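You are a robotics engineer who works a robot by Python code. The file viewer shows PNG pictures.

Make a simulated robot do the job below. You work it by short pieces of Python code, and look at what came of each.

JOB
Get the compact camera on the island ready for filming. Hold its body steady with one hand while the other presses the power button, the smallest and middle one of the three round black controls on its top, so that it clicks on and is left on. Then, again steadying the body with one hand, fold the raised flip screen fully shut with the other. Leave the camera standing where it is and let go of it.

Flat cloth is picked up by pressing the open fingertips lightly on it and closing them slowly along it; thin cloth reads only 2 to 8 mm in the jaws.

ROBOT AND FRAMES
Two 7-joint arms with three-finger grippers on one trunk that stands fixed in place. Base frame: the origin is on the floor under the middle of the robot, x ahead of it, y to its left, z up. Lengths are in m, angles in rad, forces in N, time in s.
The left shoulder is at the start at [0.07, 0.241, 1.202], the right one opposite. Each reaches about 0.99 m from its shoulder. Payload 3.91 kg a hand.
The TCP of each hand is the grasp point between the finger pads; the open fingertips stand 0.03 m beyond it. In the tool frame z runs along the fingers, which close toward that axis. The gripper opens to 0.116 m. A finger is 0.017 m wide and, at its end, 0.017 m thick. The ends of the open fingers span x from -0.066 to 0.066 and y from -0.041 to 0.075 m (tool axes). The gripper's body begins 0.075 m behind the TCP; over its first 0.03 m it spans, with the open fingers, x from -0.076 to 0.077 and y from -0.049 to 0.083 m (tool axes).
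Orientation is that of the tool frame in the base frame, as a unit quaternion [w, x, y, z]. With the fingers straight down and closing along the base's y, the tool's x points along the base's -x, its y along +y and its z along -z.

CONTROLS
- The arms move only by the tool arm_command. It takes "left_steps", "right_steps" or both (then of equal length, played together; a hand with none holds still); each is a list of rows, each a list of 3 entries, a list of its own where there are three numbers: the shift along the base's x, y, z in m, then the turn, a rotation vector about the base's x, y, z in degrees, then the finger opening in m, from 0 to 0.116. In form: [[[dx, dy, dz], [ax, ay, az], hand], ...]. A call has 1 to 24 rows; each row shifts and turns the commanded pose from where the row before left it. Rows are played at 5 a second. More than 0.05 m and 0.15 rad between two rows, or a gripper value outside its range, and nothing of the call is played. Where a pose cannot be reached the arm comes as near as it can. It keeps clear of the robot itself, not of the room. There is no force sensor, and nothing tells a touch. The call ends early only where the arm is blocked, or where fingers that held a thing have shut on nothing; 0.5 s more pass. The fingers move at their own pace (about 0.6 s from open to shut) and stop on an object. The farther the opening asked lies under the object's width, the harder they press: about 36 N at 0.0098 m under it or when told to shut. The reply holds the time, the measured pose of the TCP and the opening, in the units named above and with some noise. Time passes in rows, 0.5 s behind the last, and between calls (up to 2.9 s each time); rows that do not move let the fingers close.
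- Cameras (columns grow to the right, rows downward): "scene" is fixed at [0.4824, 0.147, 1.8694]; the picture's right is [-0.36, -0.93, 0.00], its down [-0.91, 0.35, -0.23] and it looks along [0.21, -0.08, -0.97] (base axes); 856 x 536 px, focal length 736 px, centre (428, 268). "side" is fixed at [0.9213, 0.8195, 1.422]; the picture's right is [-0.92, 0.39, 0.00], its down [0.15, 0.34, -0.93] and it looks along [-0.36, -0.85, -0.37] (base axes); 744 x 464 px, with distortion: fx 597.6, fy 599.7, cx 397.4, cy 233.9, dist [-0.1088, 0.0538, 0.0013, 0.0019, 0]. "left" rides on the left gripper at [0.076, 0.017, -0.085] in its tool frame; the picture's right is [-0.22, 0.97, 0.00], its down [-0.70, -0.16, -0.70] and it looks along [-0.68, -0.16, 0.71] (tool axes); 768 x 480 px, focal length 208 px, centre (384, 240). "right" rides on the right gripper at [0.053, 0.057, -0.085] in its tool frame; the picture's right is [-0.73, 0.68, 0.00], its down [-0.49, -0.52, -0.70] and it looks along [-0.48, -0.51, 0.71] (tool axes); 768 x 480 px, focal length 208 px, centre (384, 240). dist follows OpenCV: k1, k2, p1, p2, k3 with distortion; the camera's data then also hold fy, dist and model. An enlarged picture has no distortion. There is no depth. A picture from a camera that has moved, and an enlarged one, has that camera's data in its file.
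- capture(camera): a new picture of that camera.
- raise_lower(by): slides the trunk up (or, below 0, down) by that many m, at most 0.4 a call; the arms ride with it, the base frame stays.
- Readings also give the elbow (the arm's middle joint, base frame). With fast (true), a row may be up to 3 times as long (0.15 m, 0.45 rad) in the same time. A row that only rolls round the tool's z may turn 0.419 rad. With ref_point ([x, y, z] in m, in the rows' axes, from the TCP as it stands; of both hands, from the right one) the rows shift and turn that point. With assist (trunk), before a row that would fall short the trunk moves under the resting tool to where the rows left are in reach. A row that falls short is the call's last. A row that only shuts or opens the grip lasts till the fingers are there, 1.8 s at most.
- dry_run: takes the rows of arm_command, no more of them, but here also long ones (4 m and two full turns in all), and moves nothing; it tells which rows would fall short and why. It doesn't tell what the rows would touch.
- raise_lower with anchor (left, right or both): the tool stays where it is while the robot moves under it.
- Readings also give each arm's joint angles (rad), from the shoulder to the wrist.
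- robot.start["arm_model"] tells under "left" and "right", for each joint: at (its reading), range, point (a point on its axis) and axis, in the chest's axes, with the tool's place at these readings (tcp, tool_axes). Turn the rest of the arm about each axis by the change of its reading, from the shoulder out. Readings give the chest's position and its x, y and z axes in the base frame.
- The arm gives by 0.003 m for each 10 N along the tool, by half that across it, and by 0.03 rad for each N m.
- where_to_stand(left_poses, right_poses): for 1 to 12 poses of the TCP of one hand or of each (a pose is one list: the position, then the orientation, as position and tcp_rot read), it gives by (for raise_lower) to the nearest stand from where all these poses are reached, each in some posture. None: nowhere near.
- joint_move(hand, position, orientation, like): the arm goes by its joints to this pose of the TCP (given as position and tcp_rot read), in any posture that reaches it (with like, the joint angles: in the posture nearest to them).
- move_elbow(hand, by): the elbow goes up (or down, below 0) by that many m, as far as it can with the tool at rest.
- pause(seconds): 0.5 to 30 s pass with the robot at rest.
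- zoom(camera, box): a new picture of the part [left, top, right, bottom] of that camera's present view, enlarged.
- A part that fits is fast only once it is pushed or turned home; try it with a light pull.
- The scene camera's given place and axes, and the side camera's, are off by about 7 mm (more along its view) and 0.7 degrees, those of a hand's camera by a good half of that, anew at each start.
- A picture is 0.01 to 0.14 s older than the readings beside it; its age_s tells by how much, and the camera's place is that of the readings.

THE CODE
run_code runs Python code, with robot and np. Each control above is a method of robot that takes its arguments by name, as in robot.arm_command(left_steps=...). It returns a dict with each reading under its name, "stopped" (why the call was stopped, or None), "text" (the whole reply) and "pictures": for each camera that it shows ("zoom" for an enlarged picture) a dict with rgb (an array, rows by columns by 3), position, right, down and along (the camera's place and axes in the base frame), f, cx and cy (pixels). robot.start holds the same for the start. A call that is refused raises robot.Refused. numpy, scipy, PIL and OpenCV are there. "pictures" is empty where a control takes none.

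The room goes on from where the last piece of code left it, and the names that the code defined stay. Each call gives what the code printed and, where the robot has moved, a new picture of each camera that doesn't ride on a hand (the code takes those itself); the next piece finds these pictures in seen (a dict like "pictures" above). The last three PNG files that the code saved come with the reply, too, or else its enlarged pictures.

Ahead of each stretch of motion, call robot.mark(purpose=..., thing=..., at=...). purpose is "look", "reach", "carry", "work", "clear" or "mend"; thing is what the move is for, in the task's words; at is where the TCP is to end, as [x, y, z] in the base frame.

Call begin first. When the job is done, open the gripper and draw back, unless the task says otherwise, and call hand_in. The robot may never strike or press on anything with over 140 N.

Request:
begin()

```text
The code runs in /workdir/runs/start0.
clock: 0.0
left_position: [0.5713, 0.4094, 1.1679]
left_tcp_rot: [0.0, 0.0, 1.0, 0.0]
left_width: 0.1157
left_joint angles: [2.724, -0.072, -0.478, 1.667, 0.653, -1.346, -0.157]
left_elbow: [0.2473, 0.2292, 1.5266]
right_position: [0.4301, -0.0695, 1.2089]
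right_tcp_rot: [-0.001, 0.001, 1.0, -0.001]
right_width: 0.1159
right_joint angles: [2.466, 0.623, 1.236, 2.026, 1.74, 1.801, -2.456]
right_elbow: [0.278, -0.4327, 1.4416]
trunk travel left (down, up): [-0.739, 0.101]
chest position: [0.0032, 0.0001, 1.203]
chest axes: [[1.0, -0.0002, -0.0036], [0.0002, 1.0, -0.0002], [0.0036, 0.0002, 1.0]]
at 0 s; pictures: scene, side
```

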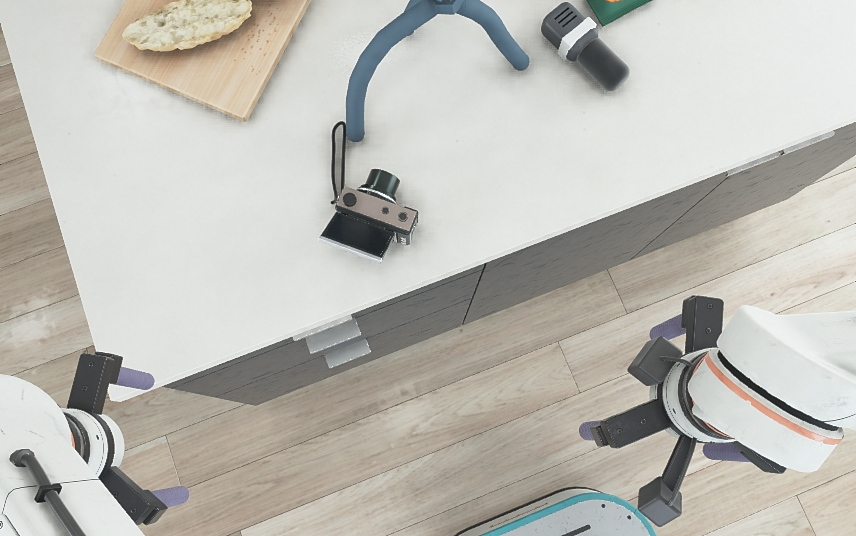

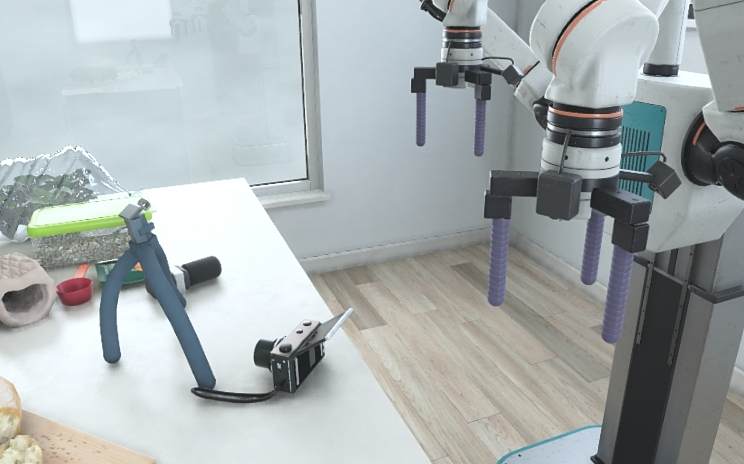

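```python
from PIL import Image
print(robot.start.keys())
print(robot.start['arm_model'])
for k,p in robot.start['pictures'].items(): print(k,{a:b for a,b in p.items() if a!='rgb'})
z1=robot.zoom(camera='scene',box=[300,150,450,280])['pictures']['zoom']
z2=robot.zoom(camera='side',box=[240,295,370,405])['pictures']['zoom']
for p in (z1,z2): print({a:b for a,b in p.items() if a!='rgb'},p['rgb'].shape)
Image.fromarray(z1['rgb']).save('z1.png');Image.fromarray(z2['rgb']).save('z2.png')
```

```text
dict_keys(['stopped', 'text', 'clock', 'left_position', 'left_tcp_rot', 'left_width', 'left_joint angles', 'left_elbow', 'right_position', 'right_tcp_rot', 'right_width', 'right_joint angles', 'right_elbow', 'trunk travel left (down, up)', 'chest position', 'chest axes', 'pictures', 'arm_model'])
{'left': {'at': [2.72463, -0.07191, -0.47839, 1.66627, 0.65328, -1.346, -0.15673], 'range': [[-1.15192, 2.96706], [-0.40143, 2.56563], [-2.56563, 2.56563], [0.03491, 2.51327], [-2.86234, 2.86234], [-2.86234, 2.86234], [-3.00197, 3.00197]], 'point': [[0.0657, 0.1648, 0.0006], [0.0657, 0.2407, 0.0007], [0.1102, 0.2327, 0.1021], [0.2409, 0.229, 0.3281], [0.3543, 0.286, 0.3053], [0.5622, 0.409, 0.196], [0.5626, 0.409, 0.141]], 'axis': [[0.0, -1.0, -0.0002], [-0.9157, -0.0001, 0.4018], [-0.4008, 0.072, -0.9134], [-0.3959, 0.8854, 0.2435], [-0.7842, -0.464, 0.4119], [0.1314, -0.8556, 0.5007], [-0.0067, -0.0004, 1.0]], 'slides': [False, False, False, False, False, False, False], 'tcp': [0.5637, 0.4091, -0.0289], 'tool_axes': [[-1.0, 0.0005, -0.0067], [0.0005, 1.0, 0.0004], [0.0067, 0.0004, -1.0]]}, 'right': {'at': [2.46545, 0.62238, 1.23534, 2.02563, 1.7394, 1.80135, -2.4562], 'range': [[-1.15192, 2.96706], [-0.40143, 2.56563], [-2.56563, 2.56563], [0.03491, 2.51327], [-2.86234, 2.86234], [-2.86234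, 2.86234], [-3.00197, 3.00197]], 'point': [[0.0657, -0.1653, 0.0006], [0.0657, -0.2412, 0.0006], [0.1219, -0.306, 0.0711], [0.2726, -0.4321, 0.2431], [0.3355, -0.3203, 0.2553], [0.4196, -0.0696, 0.2351], [0.4199, -0.0696, 0.1801]], 'axis': [[0.0, -1.0, -0.0002], [0.7822, 0.0001, -0.623], [0.5062, -0.5831, 0.6354], [-0.6191, 0.2673, 0.7384], [0.317, 0.9453, -0.0764], [-0.5447, 0.6712, -0.5028], [0.0057, 0.0007, -1.0]], 'slides': [False, False, False, False, False, False, False], 'tcp': [0.4209, -0.0695, 0.0101], 'tool_axes': [[-1.0, 0.0008, -0.0057], [0.0007, 1.0, 0.0007], [0.0057, 0.0007, -1.0]]}}
scene {'position': array([0.4824, 0.147 , 1.8694]), 'right': array([-0.3638, -0.9315,  0.    ]), 'down': array([-0.9069,  0.3543, -0.2281]), 'along': array([ 0.2125, -0.083 , -0.9736]), 'f': 736.3, 'cx': 428.0, 'cy': 268.0, 'age_s': 0.043}
right {'position': array([ 0.3753, -0.0127,  1.2923]), 'right': array([7.330e-01, 6.802e-01, 4.000e-04]), 'down': array([ 0.4863, -0.5244,  0.6989]), 'along': array([ 0.4756, -0.5122, -0.7152]), 'f': 208.4, 'cx': 384.0, 'cy': 240.0, 'age_s': 0.035}
left {'position': array([0.4967, 0.4269, 1.2525]), 'right': array([0.2246, 0.9745, 0.001 ]), 'down': array([ 0.6968, -0.1614,  0.6989]), 'along': array([ 0.6812, -0.1563, -0.7153]), 'f': 208.4, 'cx': 384.0, 'cy': 240.0, 'age_s': 0.041}
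side {'position': array([0.9213, 0.8195, 1.422 ]), 'right': array([-0.9201,  0.3917,  0.    ]), 'down': array([ 0.1462,  0.3433, -0.9278]), 'along': array([-0.3634, -0.8536, -0.3731]), 'f': 597.6, 'cx': 397.4, 'cy': 233.9, 'fy': 599.7, 'dist': array([-0.1088,  0.0538,  0.0013,  0.0019,  0.    ]), 'model': 'radial', 'age_s': 0.105}
{'position': array([0.4824, 0.147 , 1.8694]), 'right': array([-0.3638, -0.9315,  0.    ]), 'down': array([-0.9069,  0.3543, -0.2281]), 'along': array([ 0.2125, -0.083 , -0.9736]), 'f': 3035.9, 'cx': 646.5, 'cy': 486.5, 'age_s': 0.043} (536, 856, 3)
{'position': array([0.9213, 0.8195, 1.422 ]), 'right': array([-0.9201,  0.3917,  0.    ]), 'down': array([ 0.1462,  0.3433, -0.9278]), 'along': array([-0.3634, -0.8536, -0.3731]), 'f': 2461.2, 'cx': 758.0, 'cy': -251.1, 'age_s': 0.105} (462, 744, 3)
at 0 s; pictures: z1.png, z2.png
```

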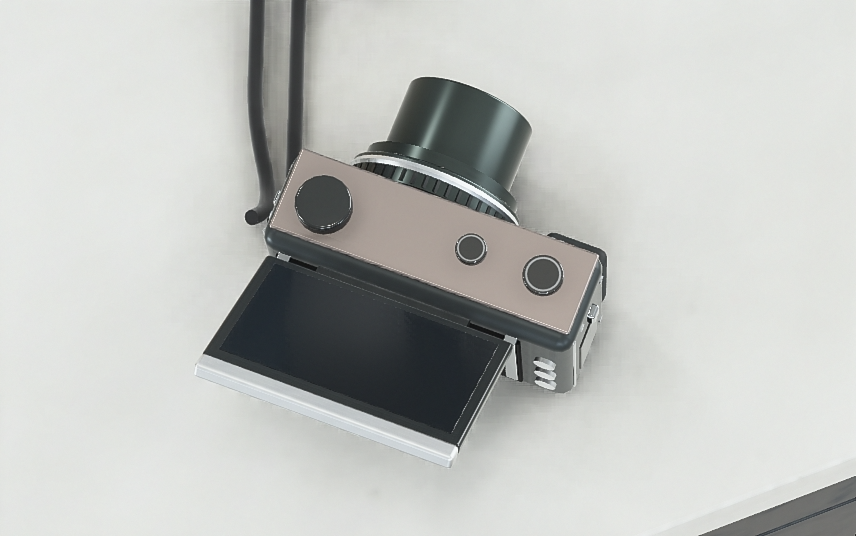

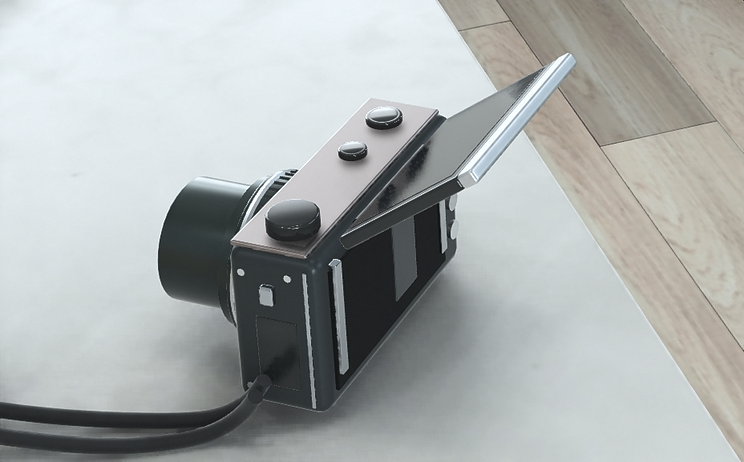

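```python
import cv2
def ray(p,u,v):
    if 'dist' in p and p['dist'] is not None:
        K=np.array([[p['f'],0,p['cx']],[0,p.get('fy',p['f']),p['cy']],[0,0,1]])
        x,y=cv2.undistortPoints(np.array([[[u,v]]],float),K,np.array(p['dist']))[0,0]
    else:
        x=(u-p['cx'])/p['f'];y=(v-p['cy'])/p['f']
    d=np.array(p['along'])+x*np.array(p['right'])+y*np.array(p['down'])
    return np.array(p['position']),d/np.linalg.norm(d)
def tri(*obs):
    A=np.zeros((3,3));b=np.zeros(3);rs=[]
    for p,u,v in obs:
        o,d=ray(p,u,v);M=np.eye(3)-np.outer(d,d);A+=M;b+=M@o;rs.append((o,M))
    X=np.linalg.solve(A,b)
    return X,[np.linalg.norm(M@(X-o)) for o,M in rs]
def onz(p,u,v,z):
    o,d=ray(p,u,v);return o+d*(z-o[2])/d[2]
def proj(p,X):
    d=np.array(X)-p['position'];x=d@p['right']/(d@p['along']);y=d@p['down']/(d@p['along'])
    if 'dist' in p:
        k1,k2,p1,p2,k3=p['dist'];r2=x*x+y*y;s=1+k1*r2+k2*r2*r2
        x,y=x*s+2*p1*x*y+p2*(r2+2*x*x),y*s+p1*(r2+2*y*y)+2*p2*x*y
    return np.array([p['cx']+p['f']*x,p['cy']+p.get('fy',p['f'])*y])
np.set_printoptions(precision=4,suppress=True)
pairs={'dial':((322,201),(292,212)),'power':((471,246),(352,148)),'shutter':((543,272),(383,114)),
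'FL':((303,150),(231,241)),'RL':((270,226),(305,255)),'FR':((599,256),(371,98)),'RR':((568,334),(438,110)),
'scrL':((197,364),(466,176)),'scrR':((456,455),(571,54))}
P={}
for k,(a,b) in pairs.items():
    P[k],e=tri((z1,*a),(z2,*b));print(k,P[k],np.round(e,4))
l=robot.capture(camera='left')['pictures']['left'];r=robot.capture(camera='right')['pictures']['right']
Image.fromarray(l['rgb']).save('l.png');Image.fromarray(r['rgb']).save('r.png')
print(proj(l,P['power']),proj(r,P['power']))
```

```text
dial [0.7936 0.1319 0.9863] [0.0011 0.0011]
power [0.7646 0.0944 0.9826] [0.0013 0.0013]
shutter [0.7489 0.0768 0.9828] [0.0012 0.0012]
FL [0.8136 0.1315 0.9802] [0.0009 0.0009]
RL [0.7938 0.1494 0.9807] [0.0011 0.0011]
FR [0.7485 0.0587 0.9794] [0.0011 0.0011]
RR [0.7289 0.0765 0.9795] [0.001 0.001]
scrL [0.7489 0.1832 1.0181] [0.0009 0.0009]
scrR [0.6951 0.1231 1.0186] [0.0018 0.0018]
[255.2497 265.1795] [596.1058 190.6317]
at 0 s; pictures: l.png, r.png
```

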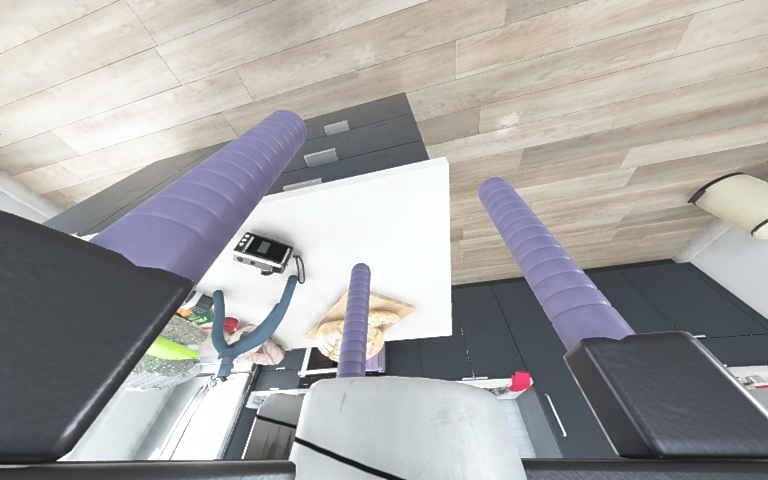

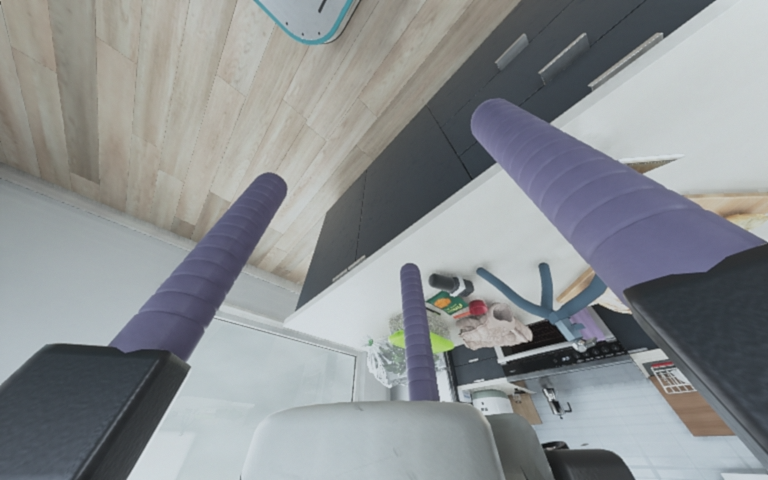

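```python
z3=robot.zoom(camera='left',box=[215,220,315,290])['pictures']['zoom']
z4=robot.zoom(camera='scene',box=[310,165,430,270])['pictures']['zoom']
z5=robot.zoom(camera='scene',box=[365,195,435,255])['pictures']['zoom']
for p in (z3,z4,z5): print({a:b for a,b in p.items() if a!='rgb'},p['rgb'].shape)
Image.fromarray(z3['rgb']).save('z3.png');Image.fromarray(z4['rgb']).save('z4.png');Image.fromarray(z5['rgb']).save('z5.png')
```

```text
{'position': array([0.4967, 0.4269, 1.2525]), 'right': array([0.2246, 0.9745, 0.001 ]), 'down': array([ 0.6968, -0.1614,  0.6989]), 'along': array([ 0.6812, -0.1563, -0.7153]), 'f': 1429.0, 'cx': 1200.0, 'cy': 137.1, 'age_s': 0.041} (480, 768, 3)
{'position': array([0.4824, 0.147 , 1.8694]), 'right': array([-0.3638, -0.9315,  0.    ]), 'down': array([-0.9069,  0.3543, -0.2281]), 'along': array([ 0.2125, -0.083 , -0.9736]), 'f': 3758.8, 'cx': 724.1, 'cy': 525.8, 'age_s': 0.043} (536, 856, 3)
{'position': array([0.4824, 0.147 , 1.8694]), 'right': array([-0.3638, -0.9315,  0.    ]), 'down': array([-0.9069,  0.3543, -0.2281]), 'along': array([ 0.2125, -0.083 , -0.9736]), 'f': 6577.8, 'cx': 678.1, 'cy': 652.1, 'age_s': 0.043} (536, 856, 3)
at 0 s; pictures: z3.png, z4.png, z5.png
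```

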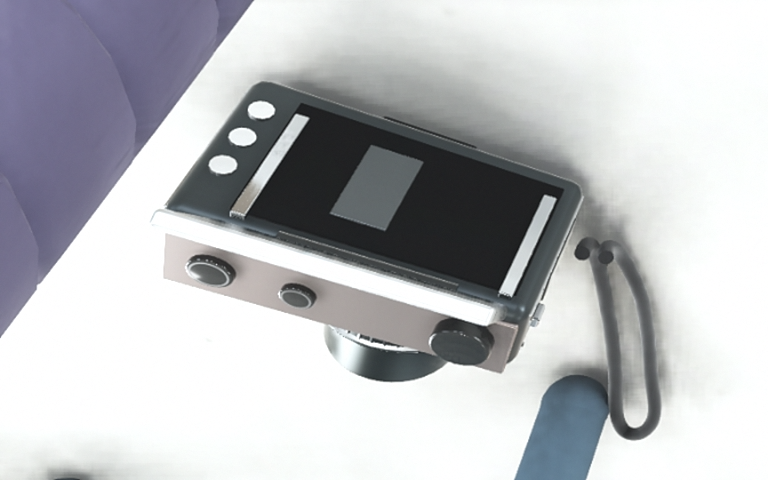

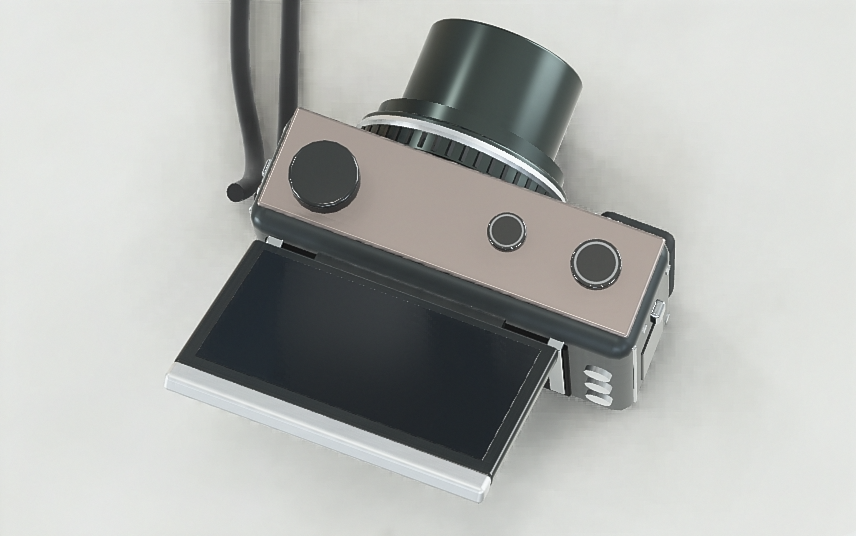

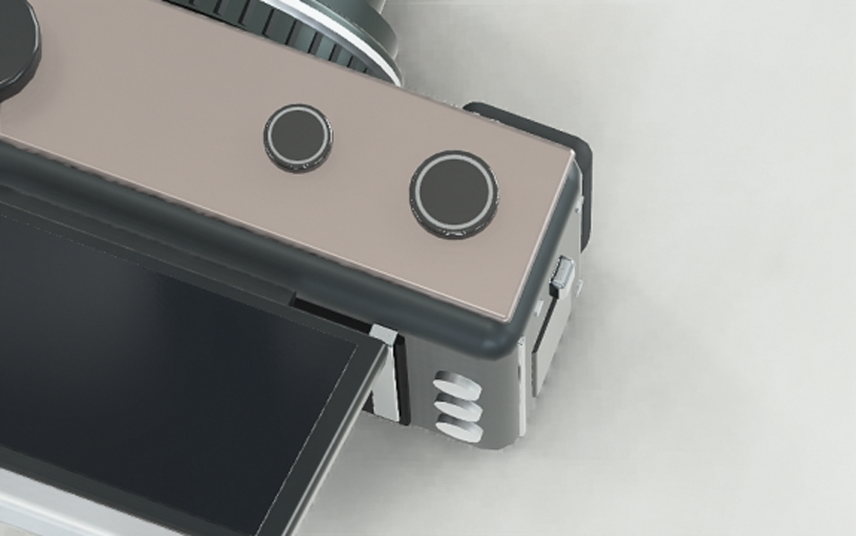

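```python
f1=robot.zoom(camera='side',box=[440,150,700,350])['pictures']['zoom']
f2=robot.zoom(camera='side',box=[390,50,540,165])['pictures']['zoom']
f3=robot.zoom(camera='scene',box=[560,280,800,536])['pictures']['zoom']
for p in (f1,f2,f3): print({a:b for a,b in p.items() if a in('f','cx','cy')},p['rgb'].shape)
from scipy.spatial.transform import Rotation as Ro
def q2R(q): return Ro.from_quat([q[1],q[2],q[3],q[0]]).as_matrix()
def R2q(R):
    q=Ro.from_matrix(R).as_quat();return [q[3],q[0],q[1],q[2]]
FD=np.array([[0,1,0],[0.8660,-0.5,0],[-0.8660,-0.5,0]])
def tips(pos,R,w,z=0.0215):
    return [np.array(pos)+R@(d*(w/2+0.0085)+[0,0,z]) for d in FD]
S=robot.start
def drawtips(p,st,name):
    im=p['rgb'].copy()
    for h in('left','right'):
        for t in tips(st[h+'_position'],q2R(st[h+'_tcp_rot']),st[h+'_width']):
            dep=(t-p['position'])@p['along']
            if dep<0.02: continue
            uv=proj(p,t);rr=0.0085*p['f']/dep
            cv2.circle(im,(int(uv[0]*16),int(uv[1]*16)),int(rr*16),(255,0,0),1,cv2.LINE_AA,4)
    Image.fromarray(im).save(name)
drawtips(f1,S,'f1.png');drawtips(f2,S,'f2.png');drawtips(f3,S,'f3.png')
```

```text
{'f': 1349.4, 'cx': -26.5, 'cy': 194.1} (462, 744, 3)
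{'f': 2350.1, 'cx': 102.4, 'cy': 732.3} (462, 744, 3)
{'f': 1541.7, 'cx': -40.1, 'cy': -25.1} (536, 856, 3)
at 0 s; pictures: f1.png, f2.png, f3.png
```

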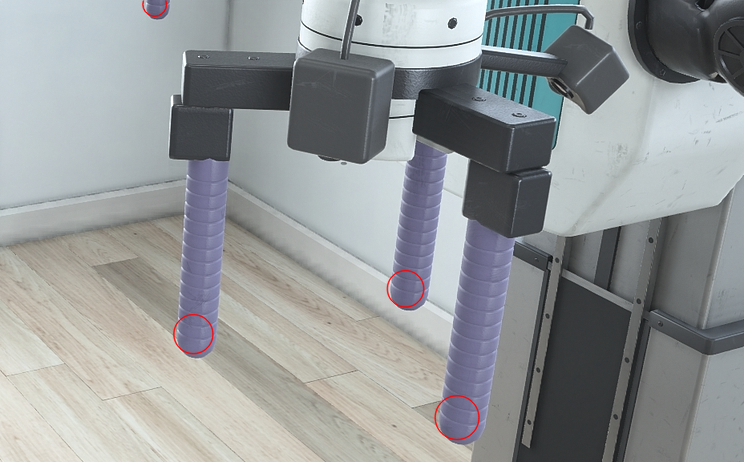

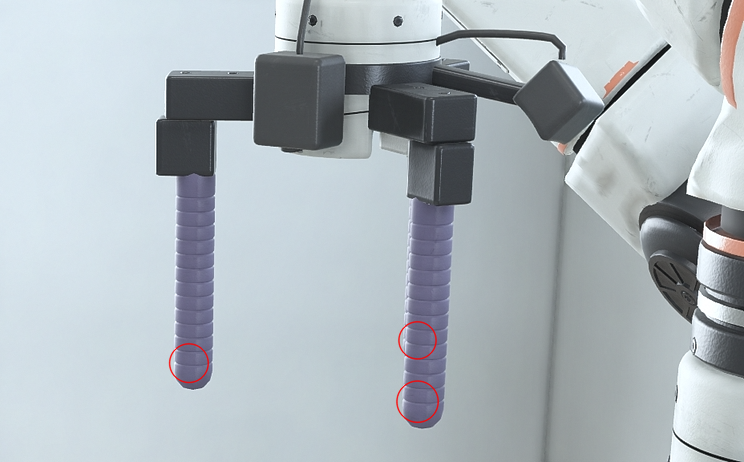

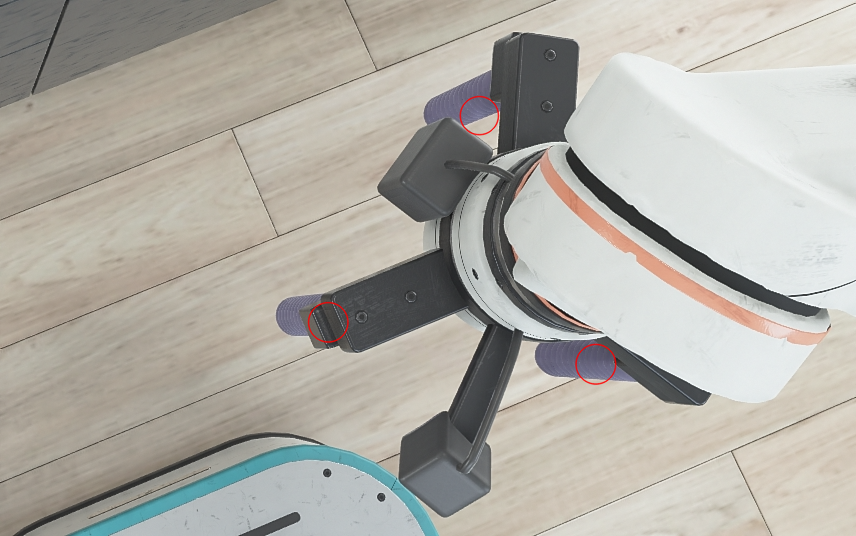

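```python
def zoomat(cam,X,half,base=None):
    p=base if base is not None else robot.capture(camera=cam)['pictures'][cam]
    u,v=proj(p,X);H,W=p['rgb'].shape[:2]
    hw=half*W/H
    u=min(max(u,hw),W-hw);v=min(max(v,half),H-half)
    return robot.zoom(camera=cam,box=[int(round(u-hw)),int(round(v-half)),int(round(u+hw)),int(round(v+half))])['pictures']['zoom']
tz={}
ims=[]
for cam in('scene','side'):
    for h in('left','right'):
        for i,t in enumerate(tips(S[h+'_position'],q2R(S[h+'_tcp_rot']),S[h+'_width'])):
            u,v=proj(S['pictures'][cam],t);H,W=S['pictures'][cam]['rgb'].shape[:2]
            if 0<u<W and 0<v<H:
                tz[cam,h,i]=zoomat(cam,t,45,S['pictures'][cam])
                im=cv2.resize(tz[cam,h,i]['rgb'],(428,268));cv2.putText(im,f'{cam} {h} {i}',(5,20),0,0.6,(255,0,0),2);ims.append(im)
while len(ims)%3: ims.append(ims[0]*0)
Image.fromarray(np.vstack([np.hstack(ims[i:i+3]) for i in range(0,len(ims),3)])).save('m.png')
Image.fromarray(tz['side','left',0]['rgb']).save('t.png')
```

```text
at 0 s; pictures: m.png, t.png
```

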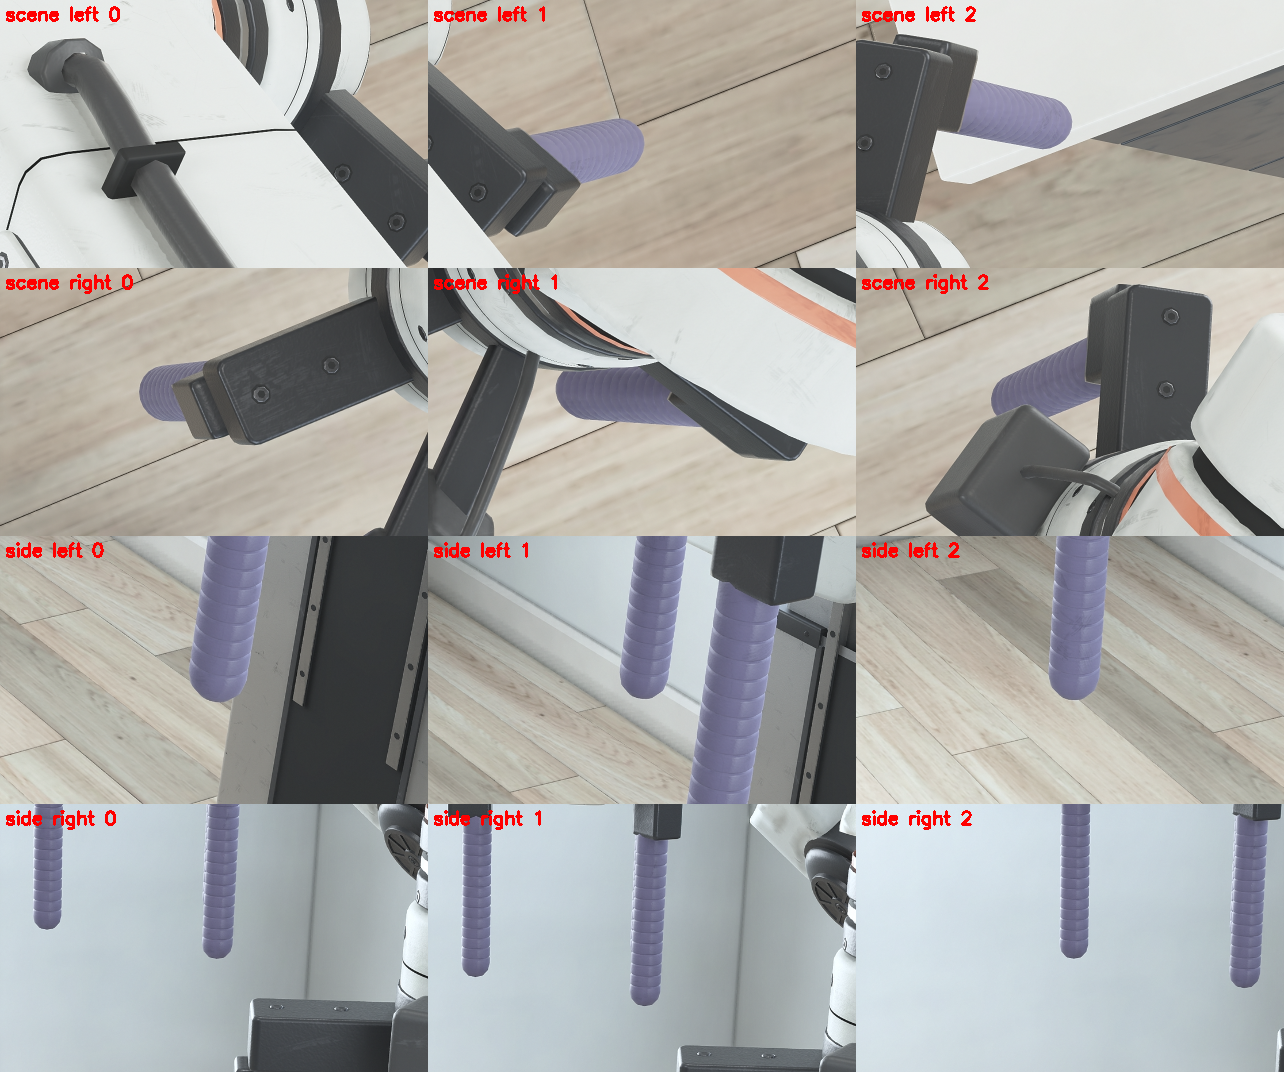

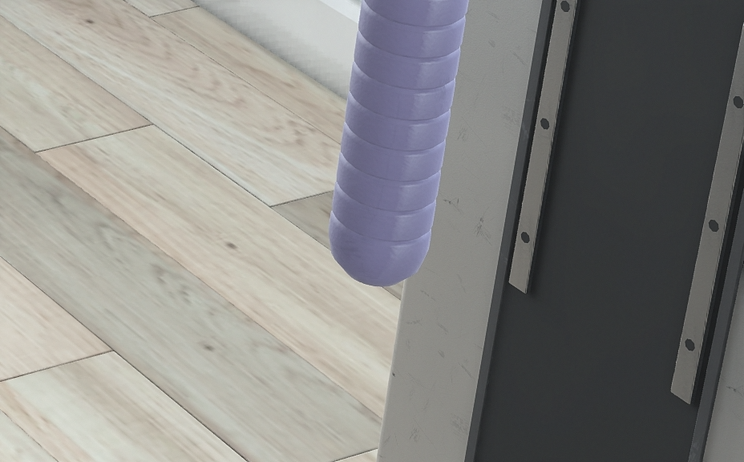

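```python
from scipy.optimize import least_squares
def purple(rgb):
    a=cv2.GaussianBlur(rgb,(0,0),0.8).astype(float)
    return ((a[...,2]-a[...,1]>14)&(a[...,0]-a[...,1]>-4)).astype(np.uint8)
def fittip(p,T,zax,guess=None,L=0.012,dbg=None):
    m=cv2.morphologyEx(purple(p['rgb']),cv2.MORPH_CLOSE,np.ones((5,5),np.uint8))
    cs,_=cv2.findContours(m,cv2.RETR_EXTERNAL,cv2.CHAIN_APPROX_NONE)
    pts=np.vstack([c[:,0] for c in cs if cv2.contourArea(c)>200]).astype(float)
    D=p['along']+((pts[:,:1]-p['cx'])*p['right']+(pts[:,1:]-p['cy'])*p['down'])/p['f'];D/=np.linalg.norm(D,axis=1)[:,None]
    o=p['position'];dist=np.linalg.norm(T-o)
    g=np.array(guess if guess is not None else proj(p,T),float)
    ss=np.linspace(0,0.03,61)
    def dd(x):
        c=o+ray(p,x[0],x[1])[1]*dist
        Q=(c-ss[:,None]*zax)-o
        d2=(Q**2).sum(1)[None]-(D@Q.T)**2
        return np.sqrt(np.maximum(d2.min(1),0))-x[2]/1000,ss[d2.argmin(1)]
    x=np.r_[g,8.5]
    for th in(0.004,0.002,0.001,0.0006):
        e,s=dd(x);sel=(abs(e)<th)&(s<L)
        x=least_squares(lambda x:np.r_[dd(x)[0][sel]*1000,(x[2]-8.5)*1],x,loss='soft_l1',f_scale=0.2).x
    if dbg is not None:
        im=p['rgb'].copy()
        for q in pts[sel].astype(int): im[q[1],q[0]]=(0,255,0)
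        cv2.circle(im,(int(x[0]),int(x[1])),3,(255,0,0),-1)
        im=cv2.copyMakeBorder(im,150,150,150,150,0)[int(x[1]):int(x[1])+300,int(x[0]):int(x[0])+300];dbg.append(im)
    return x,sel.sum()
gs={('scene','left',1):(2*189,2*145),('scene','left',2):(2*190,2*123),('scene','right',0):(2*166,2*125),('scene','right',1):(2*155,2*125),('scene','right',2):(2*162,2*130),
('side','left',0):(381,236),('side','left',1):(376,240),('side','left',2):(380,240),('side','right',0):(378,242),('side','right',2):(378,242)}
tipobs=[];dbg=[]
for (cam,h,i),g in gs.items():
    R=q2R(S[h+'_tcp_rot']);T=tips(S[h+'_position'],R,S[h+'_width'])[i]
    x,n=fittip(tz[cam,h,i],T,R[:,2],g,dbg=dbg);print(cam,h,i,x,n,proj(tz[cam,h,i],T))
    tipobs.append((cam,tz[cam,h,i],x[:2],T))
handtip=[]
for h in('left','right'):
    R=q2R(S[h+'_tcp_rot'])
    for i,T in enumerate(tips(S[h+'_position'],R,S[h+'_width'])):
        p=zoomat(h,T,60,S['pictures'][h]);x,n=fittip(p,T,R[:,2],dbg=dbg);print(h,i,x,n,proj(p,T))
        handtip.append((h,p,x[:2],T))
while len(dbg)%4: dbg.append(dbg[0]*0)
Image.fromarray(np.vstack([np.hstack(dbg[i:i+4]) for i in range(0,len(dbg),4)])).save('m.png')
```

```text
scene left 1 [376.509  292.0068   8.1259] 200 [427.9318 319.7983]
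scene left 2 [377.3631 246.2864   8.1253] 199 [425.9834 265.7256]
scene right 0 [333.7402 250.5451   8.0683] 180 [426.2875 266.2306]
scene right 1 [306.5498 252.4901   6.8643] 176 [428.1923 266.5182]
scene right 2 [324.612  264.3845   7.9719] 106 [427.3047 267.8109]
side left 0 [378.4744 236.5765   8.3136] 252 [367.2266 226.7346]
side left 1 [374.0839 240.528    8.0689] 217 [366.4223 231.6304]
side left 2 [378.4783 237.6806   8.2634] 230 [370.9306 227.8954]
side right 0 [377.2383 241.338    7.6829] 141 [370.121  231.5819]
side right 2 [378.3318 242.8358   7.522 ] 133 [372.5487 231.9607]
left 0 [375.1946 259.0341   8.1706] 261 [385.8119 241.5873]
left 1 [399.3593 271.8877   8.1729] 291 [385.5853 240.3299]
left 2 [387.7557 246.3614   8.0736] 204 [384.8816 240.9372]
right 0 [408.2076 212.5344   8.5415] 333 [384.4604 240.0372]
right 1 [371.1363 225.1226   8.45  ] 273 [382.7028 241.0075]
right 2 [387.2202 236.637    8.1817] 204 [383.6926 240.1595]
at 0 s; pictures: m.png
```

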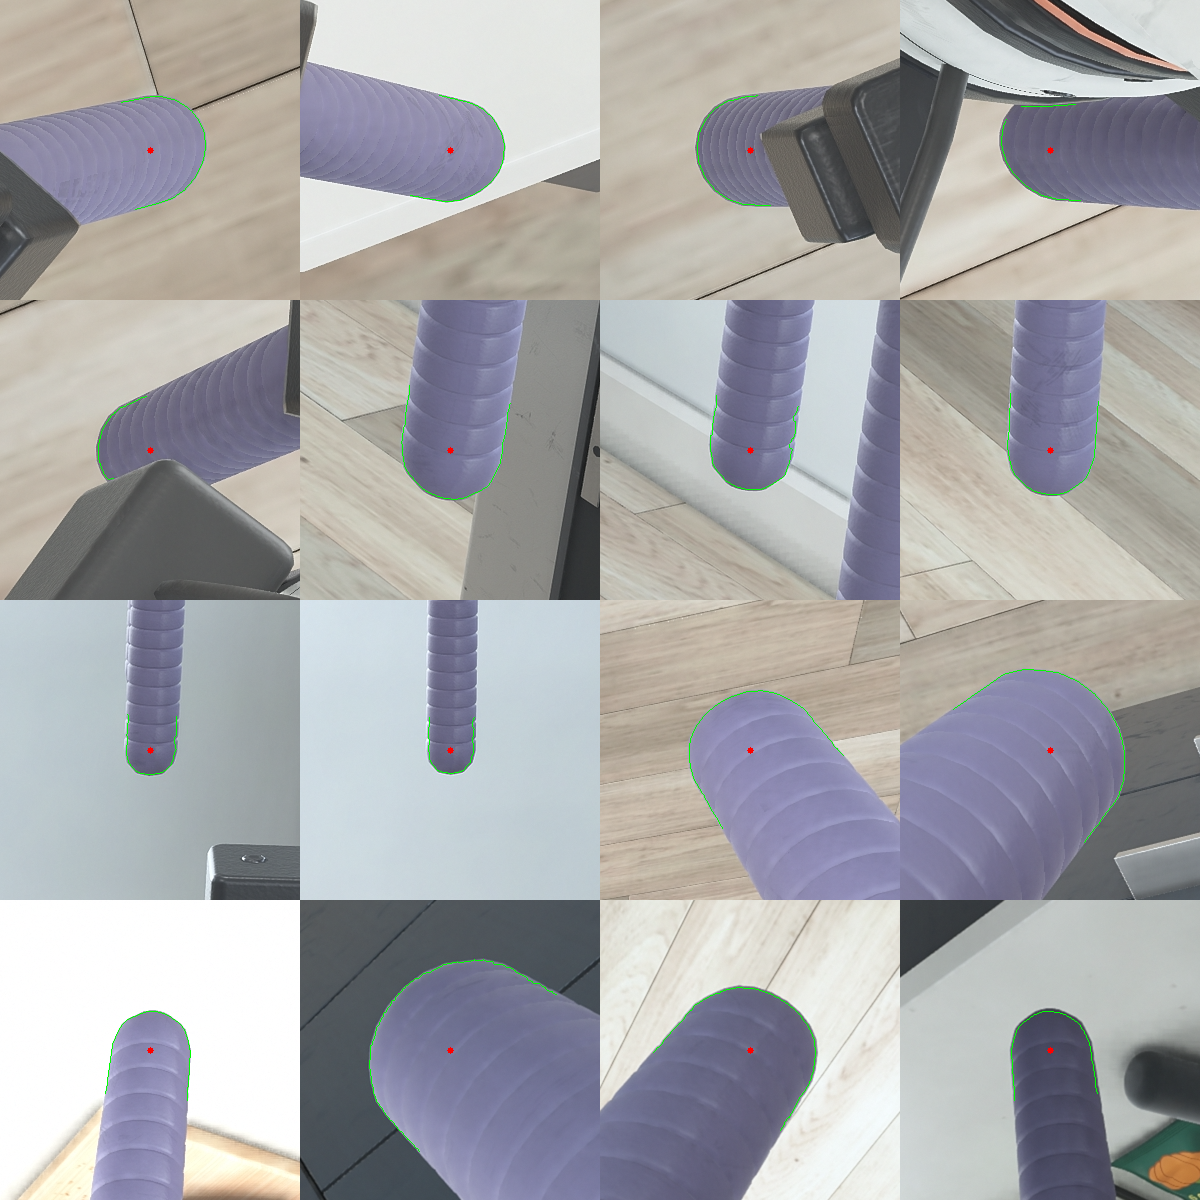

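```python
CAMS=['scene','side','left','right']
corr={c:np.zeros(6) for c in CAMS}
def cp(cam,p,c=None):
    c=corr[cam] if c is None else c
    B=np.c_[p['right'],p['down'],p['along']]
    B2=B@Ro.from_rotvec(c[3:]).as_matrix()
    q=dict(p);q['position']=p['position']+B@c[:3];q['right'],q['down'],q['along']=B2.T
    return q
feat={
'dial':[('scene',z4,323,173),('side',z2,292,212),('left',z3,460,344)],
'power':[('scene',z5,298,135),('side',z2,352,148),('left',z3,296,297)],
'shutter':[('scene',z5,454,191),('side',z2,383,114),('left',z3,208,271)],
'FL':[('scene',z4,299,108),('side',z2,231,241),('left',z3,503,373)],
'FR':[('scene',z5,574,152),('side',z2,371,98),('left',z3,164,277)],
'RR':[('scene',z5,508,321),('side',z2,438,110)],
'RL':[('scene',z4,258,203),('side',z2,305,254)],
'b1':[('scene',z5,456,388),('left',z3,222,164)],
'b2':[('scene',z5,457,409),('left',z3,242,136)],
'b3':[('scene',z5,458,430),('left',z3,261,110)],
}
known=[o for k,o in zip(gs,tipobs) if k!=('scene','right',1)]+handtip
def BA(verbose=True):
    names=list(feat)
    X0=[tri(*[(cp(c,p),u,v) for c,p,u,v in feat[n]])[0] for n in names]
    x0=np.r_[np.concatenate([corr[c] for c in CAMS]),np.ravel(X0)]
    def res(x):
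        C={c:x[6*i:6*i+6] for i,c in enumerate(CAMS)};X=x[24:].reshape(-1,3);r=[]
        for c in CAMS:
            s=1 if c in('scene','side') else 0.55
            r+=list(C[c]/(s*np.array([0.005,0.005,0.008,0.009,0.009,0.009])))
        for c,p,uv,T in known:
            q=cp(c,p,C[c]);dep=(T-q['position'])@q['along']
            r+=list((proj(q,T)-uv)/q['f']*dep/0.0004)
        for n,Xi in zip(names,X):
            for c,p,u,v in feat[n]:
                q=cp(c,p,C[c]);dep=(Xi-q['position'])@q['along']
                r+=list((proj(q,Xi)-[u,v])/q['f']*dep/0.0005)
        return np.array(r)
    s=least_squares(res,x0,x_scale=0.001)
    cov=np.linalg.inv(s.jac.T@s.jac);sd=np.sqrt(np.diag(cov))
    for i,c in enumerate(CAMS):
        corr[c]=s.x[6*i:6*i+6]
        if verbose: print(c,corr[c])
    for i,n in enumerate(names):
        P[n]=s.x[24+3*i:27+3*i]
        if verbose: print(n,P[n],sd[24+3*i:27+3*i])
    print('cost',s.cost,len(s.fun),np.round(s.fun[24:],1))
BA()
```

```text
scene [ 0.0025 -0.0022 -0.0124 -0.0033  0.0117 -0.0047]
side [-0.0004  0.001   0.0011  0.0044 -0.0015 -0.0008]
left [ 0.0005 -0.0021 -0.0034 -0.0033 -0.0044 -0.0018]
right [-0.0006  0.001   0.0038 -0.0019  0.0012 -0.0018]
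dial [0.7912 0.1202 0.9812] [0.0008 0.0007 0.001 ]
power [0.7617 0.0822 0.9781] [0.0008 0.0008 0.001 ]
shutter [0.7458 0.0641 0.978 ] [0.0008 0.0008 0.001 ]
FL [0.8119 0.1202 0.9762] [0.0009 0.0007 0.001 ]
FR [0.7462 0.0463 0.9756] [0.0008 0.0008 0.001 ]
RR [0.7259 0.0638 0.9752] [0.0008 0.0008 0.001 ]
RL [0.7915 0.1381 0.9764] [0.0008 0.0008 0.0011]
b1 [0.7245 0.0726 0.9548] [0.0009 0.0009 0.0013]
b2 [0.7247 0.0727 0.9427] [0.0009 0.0009 0.0013]
b3 [0.7247 0.0728 0.931 ] [0.0009 0.001  0.0013]
cost 11.136906290228504 104 [-0.4 -0.2  0.2  0.4 -0.7 -0.6  0.9  0.2 -0.6 -0.1  0.6  0.3  0.1 -0.3
 -0.5  0.3  0.3 -0.5  0.1  0.1  0.1 -0.2  0.1 -0.4 -0.4 -0.2  0.1  0.
  0.2  0.2  0.4  0.4  0.3  0.9 -0.1  1.2  0.2  0.   0.1 -0.1  0.3  0.1
  0.7  0.2  0.5  0.4  0.4  0.8 -0.7 -0.4 -0.3 -0.6 -0.3 -1.  -0.8 -0.1
 -0.6 -0.3 -0.6 -0.8  0.  -0.   0.   0.   0.  -0.1  0.1  0.   0.1  0.1
  0.1  0.1  0.1  0.1  0.1  0.1 -0.1 -0.1 -0.1 -0.1]
at 0 s; pictures: none, as the robot has not moved
```

```python
C0=(P['FL']+P['FR']+P['RR']+P['RL'])/4
U=(P['FR']+P['RR']-P['FL']-P['RL']);U[2]=0;U/=np.linalg.norm(U);Z=np.array([0,0,1.]);F=np.cross(Z,U)
B=np.c_[U,F,Z];print(C0,U,F)
loc=lambda X:(np.array(X)-C0)@B*1000
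wor=lambda a:C0+B@np.array(a,float)/1000
for k in feat: print(k,loc(P[k]).round(1))
def T2(*o): 
    X,e=tri(*[(cp(c,p),u,v) for c,p,u,v in o]);return loc(X).round(1),(np.array(e)*1000).round(1)
def onpl(c,p,u,v,ax,val):
    o,d=ray(cp(c,p),u,v);ol=loc(o);dl=d@B;return (ol+dl*(val-ol[ax])/dl[ax]).round(1)
z6=robot.zoom(camera='side',box=[270,300,365,400])['pictures']['zoom']
Image.fromarray(cv2.resize(z6['rgb'][:,100:640],None,fx=2.4,fy=2.4,interpolation=cv2.INTER_CUBIC)).save('z6.png')
Image.fromarray(cv2.resize(z3['rgb'][60:400,130:620],None,fx=2.6,fy=2.6,interpolation=cv2.INTER_CUBIC)).save('z3b.png')
Image.fromarray(cv2.resize(z4['rgb'][:,140:700],None,fx=2.2,fy=2.2,interpolation=cv2.INTER_CUBIC)).save('z4b.png')
```

```text
[0.7689 0.0921 0.9758] [-0.6633 -0.7484  0.    ] [ 0.7484 -0.6633  0.    ]
dial [-35.8  -1.9   5.3]
power [12.2  1.2  2.2]
shutter [36.3  1.3  2.1]
FL [-49.6  13.6   0.3]
FR [49.3 13.4 -0.3]
RR [ 49.7 -13.4  -0.7]
RL [-49.5 -13.6   0.6]
b1 [ 44.  -20.3 -21. ]
b2 [ 43.9 -20.2 -33.1]
b3 [ 43.7 -20.3 -44.9]
at 0 s; pictures: z6.png, z3b.png, z4b.png
```

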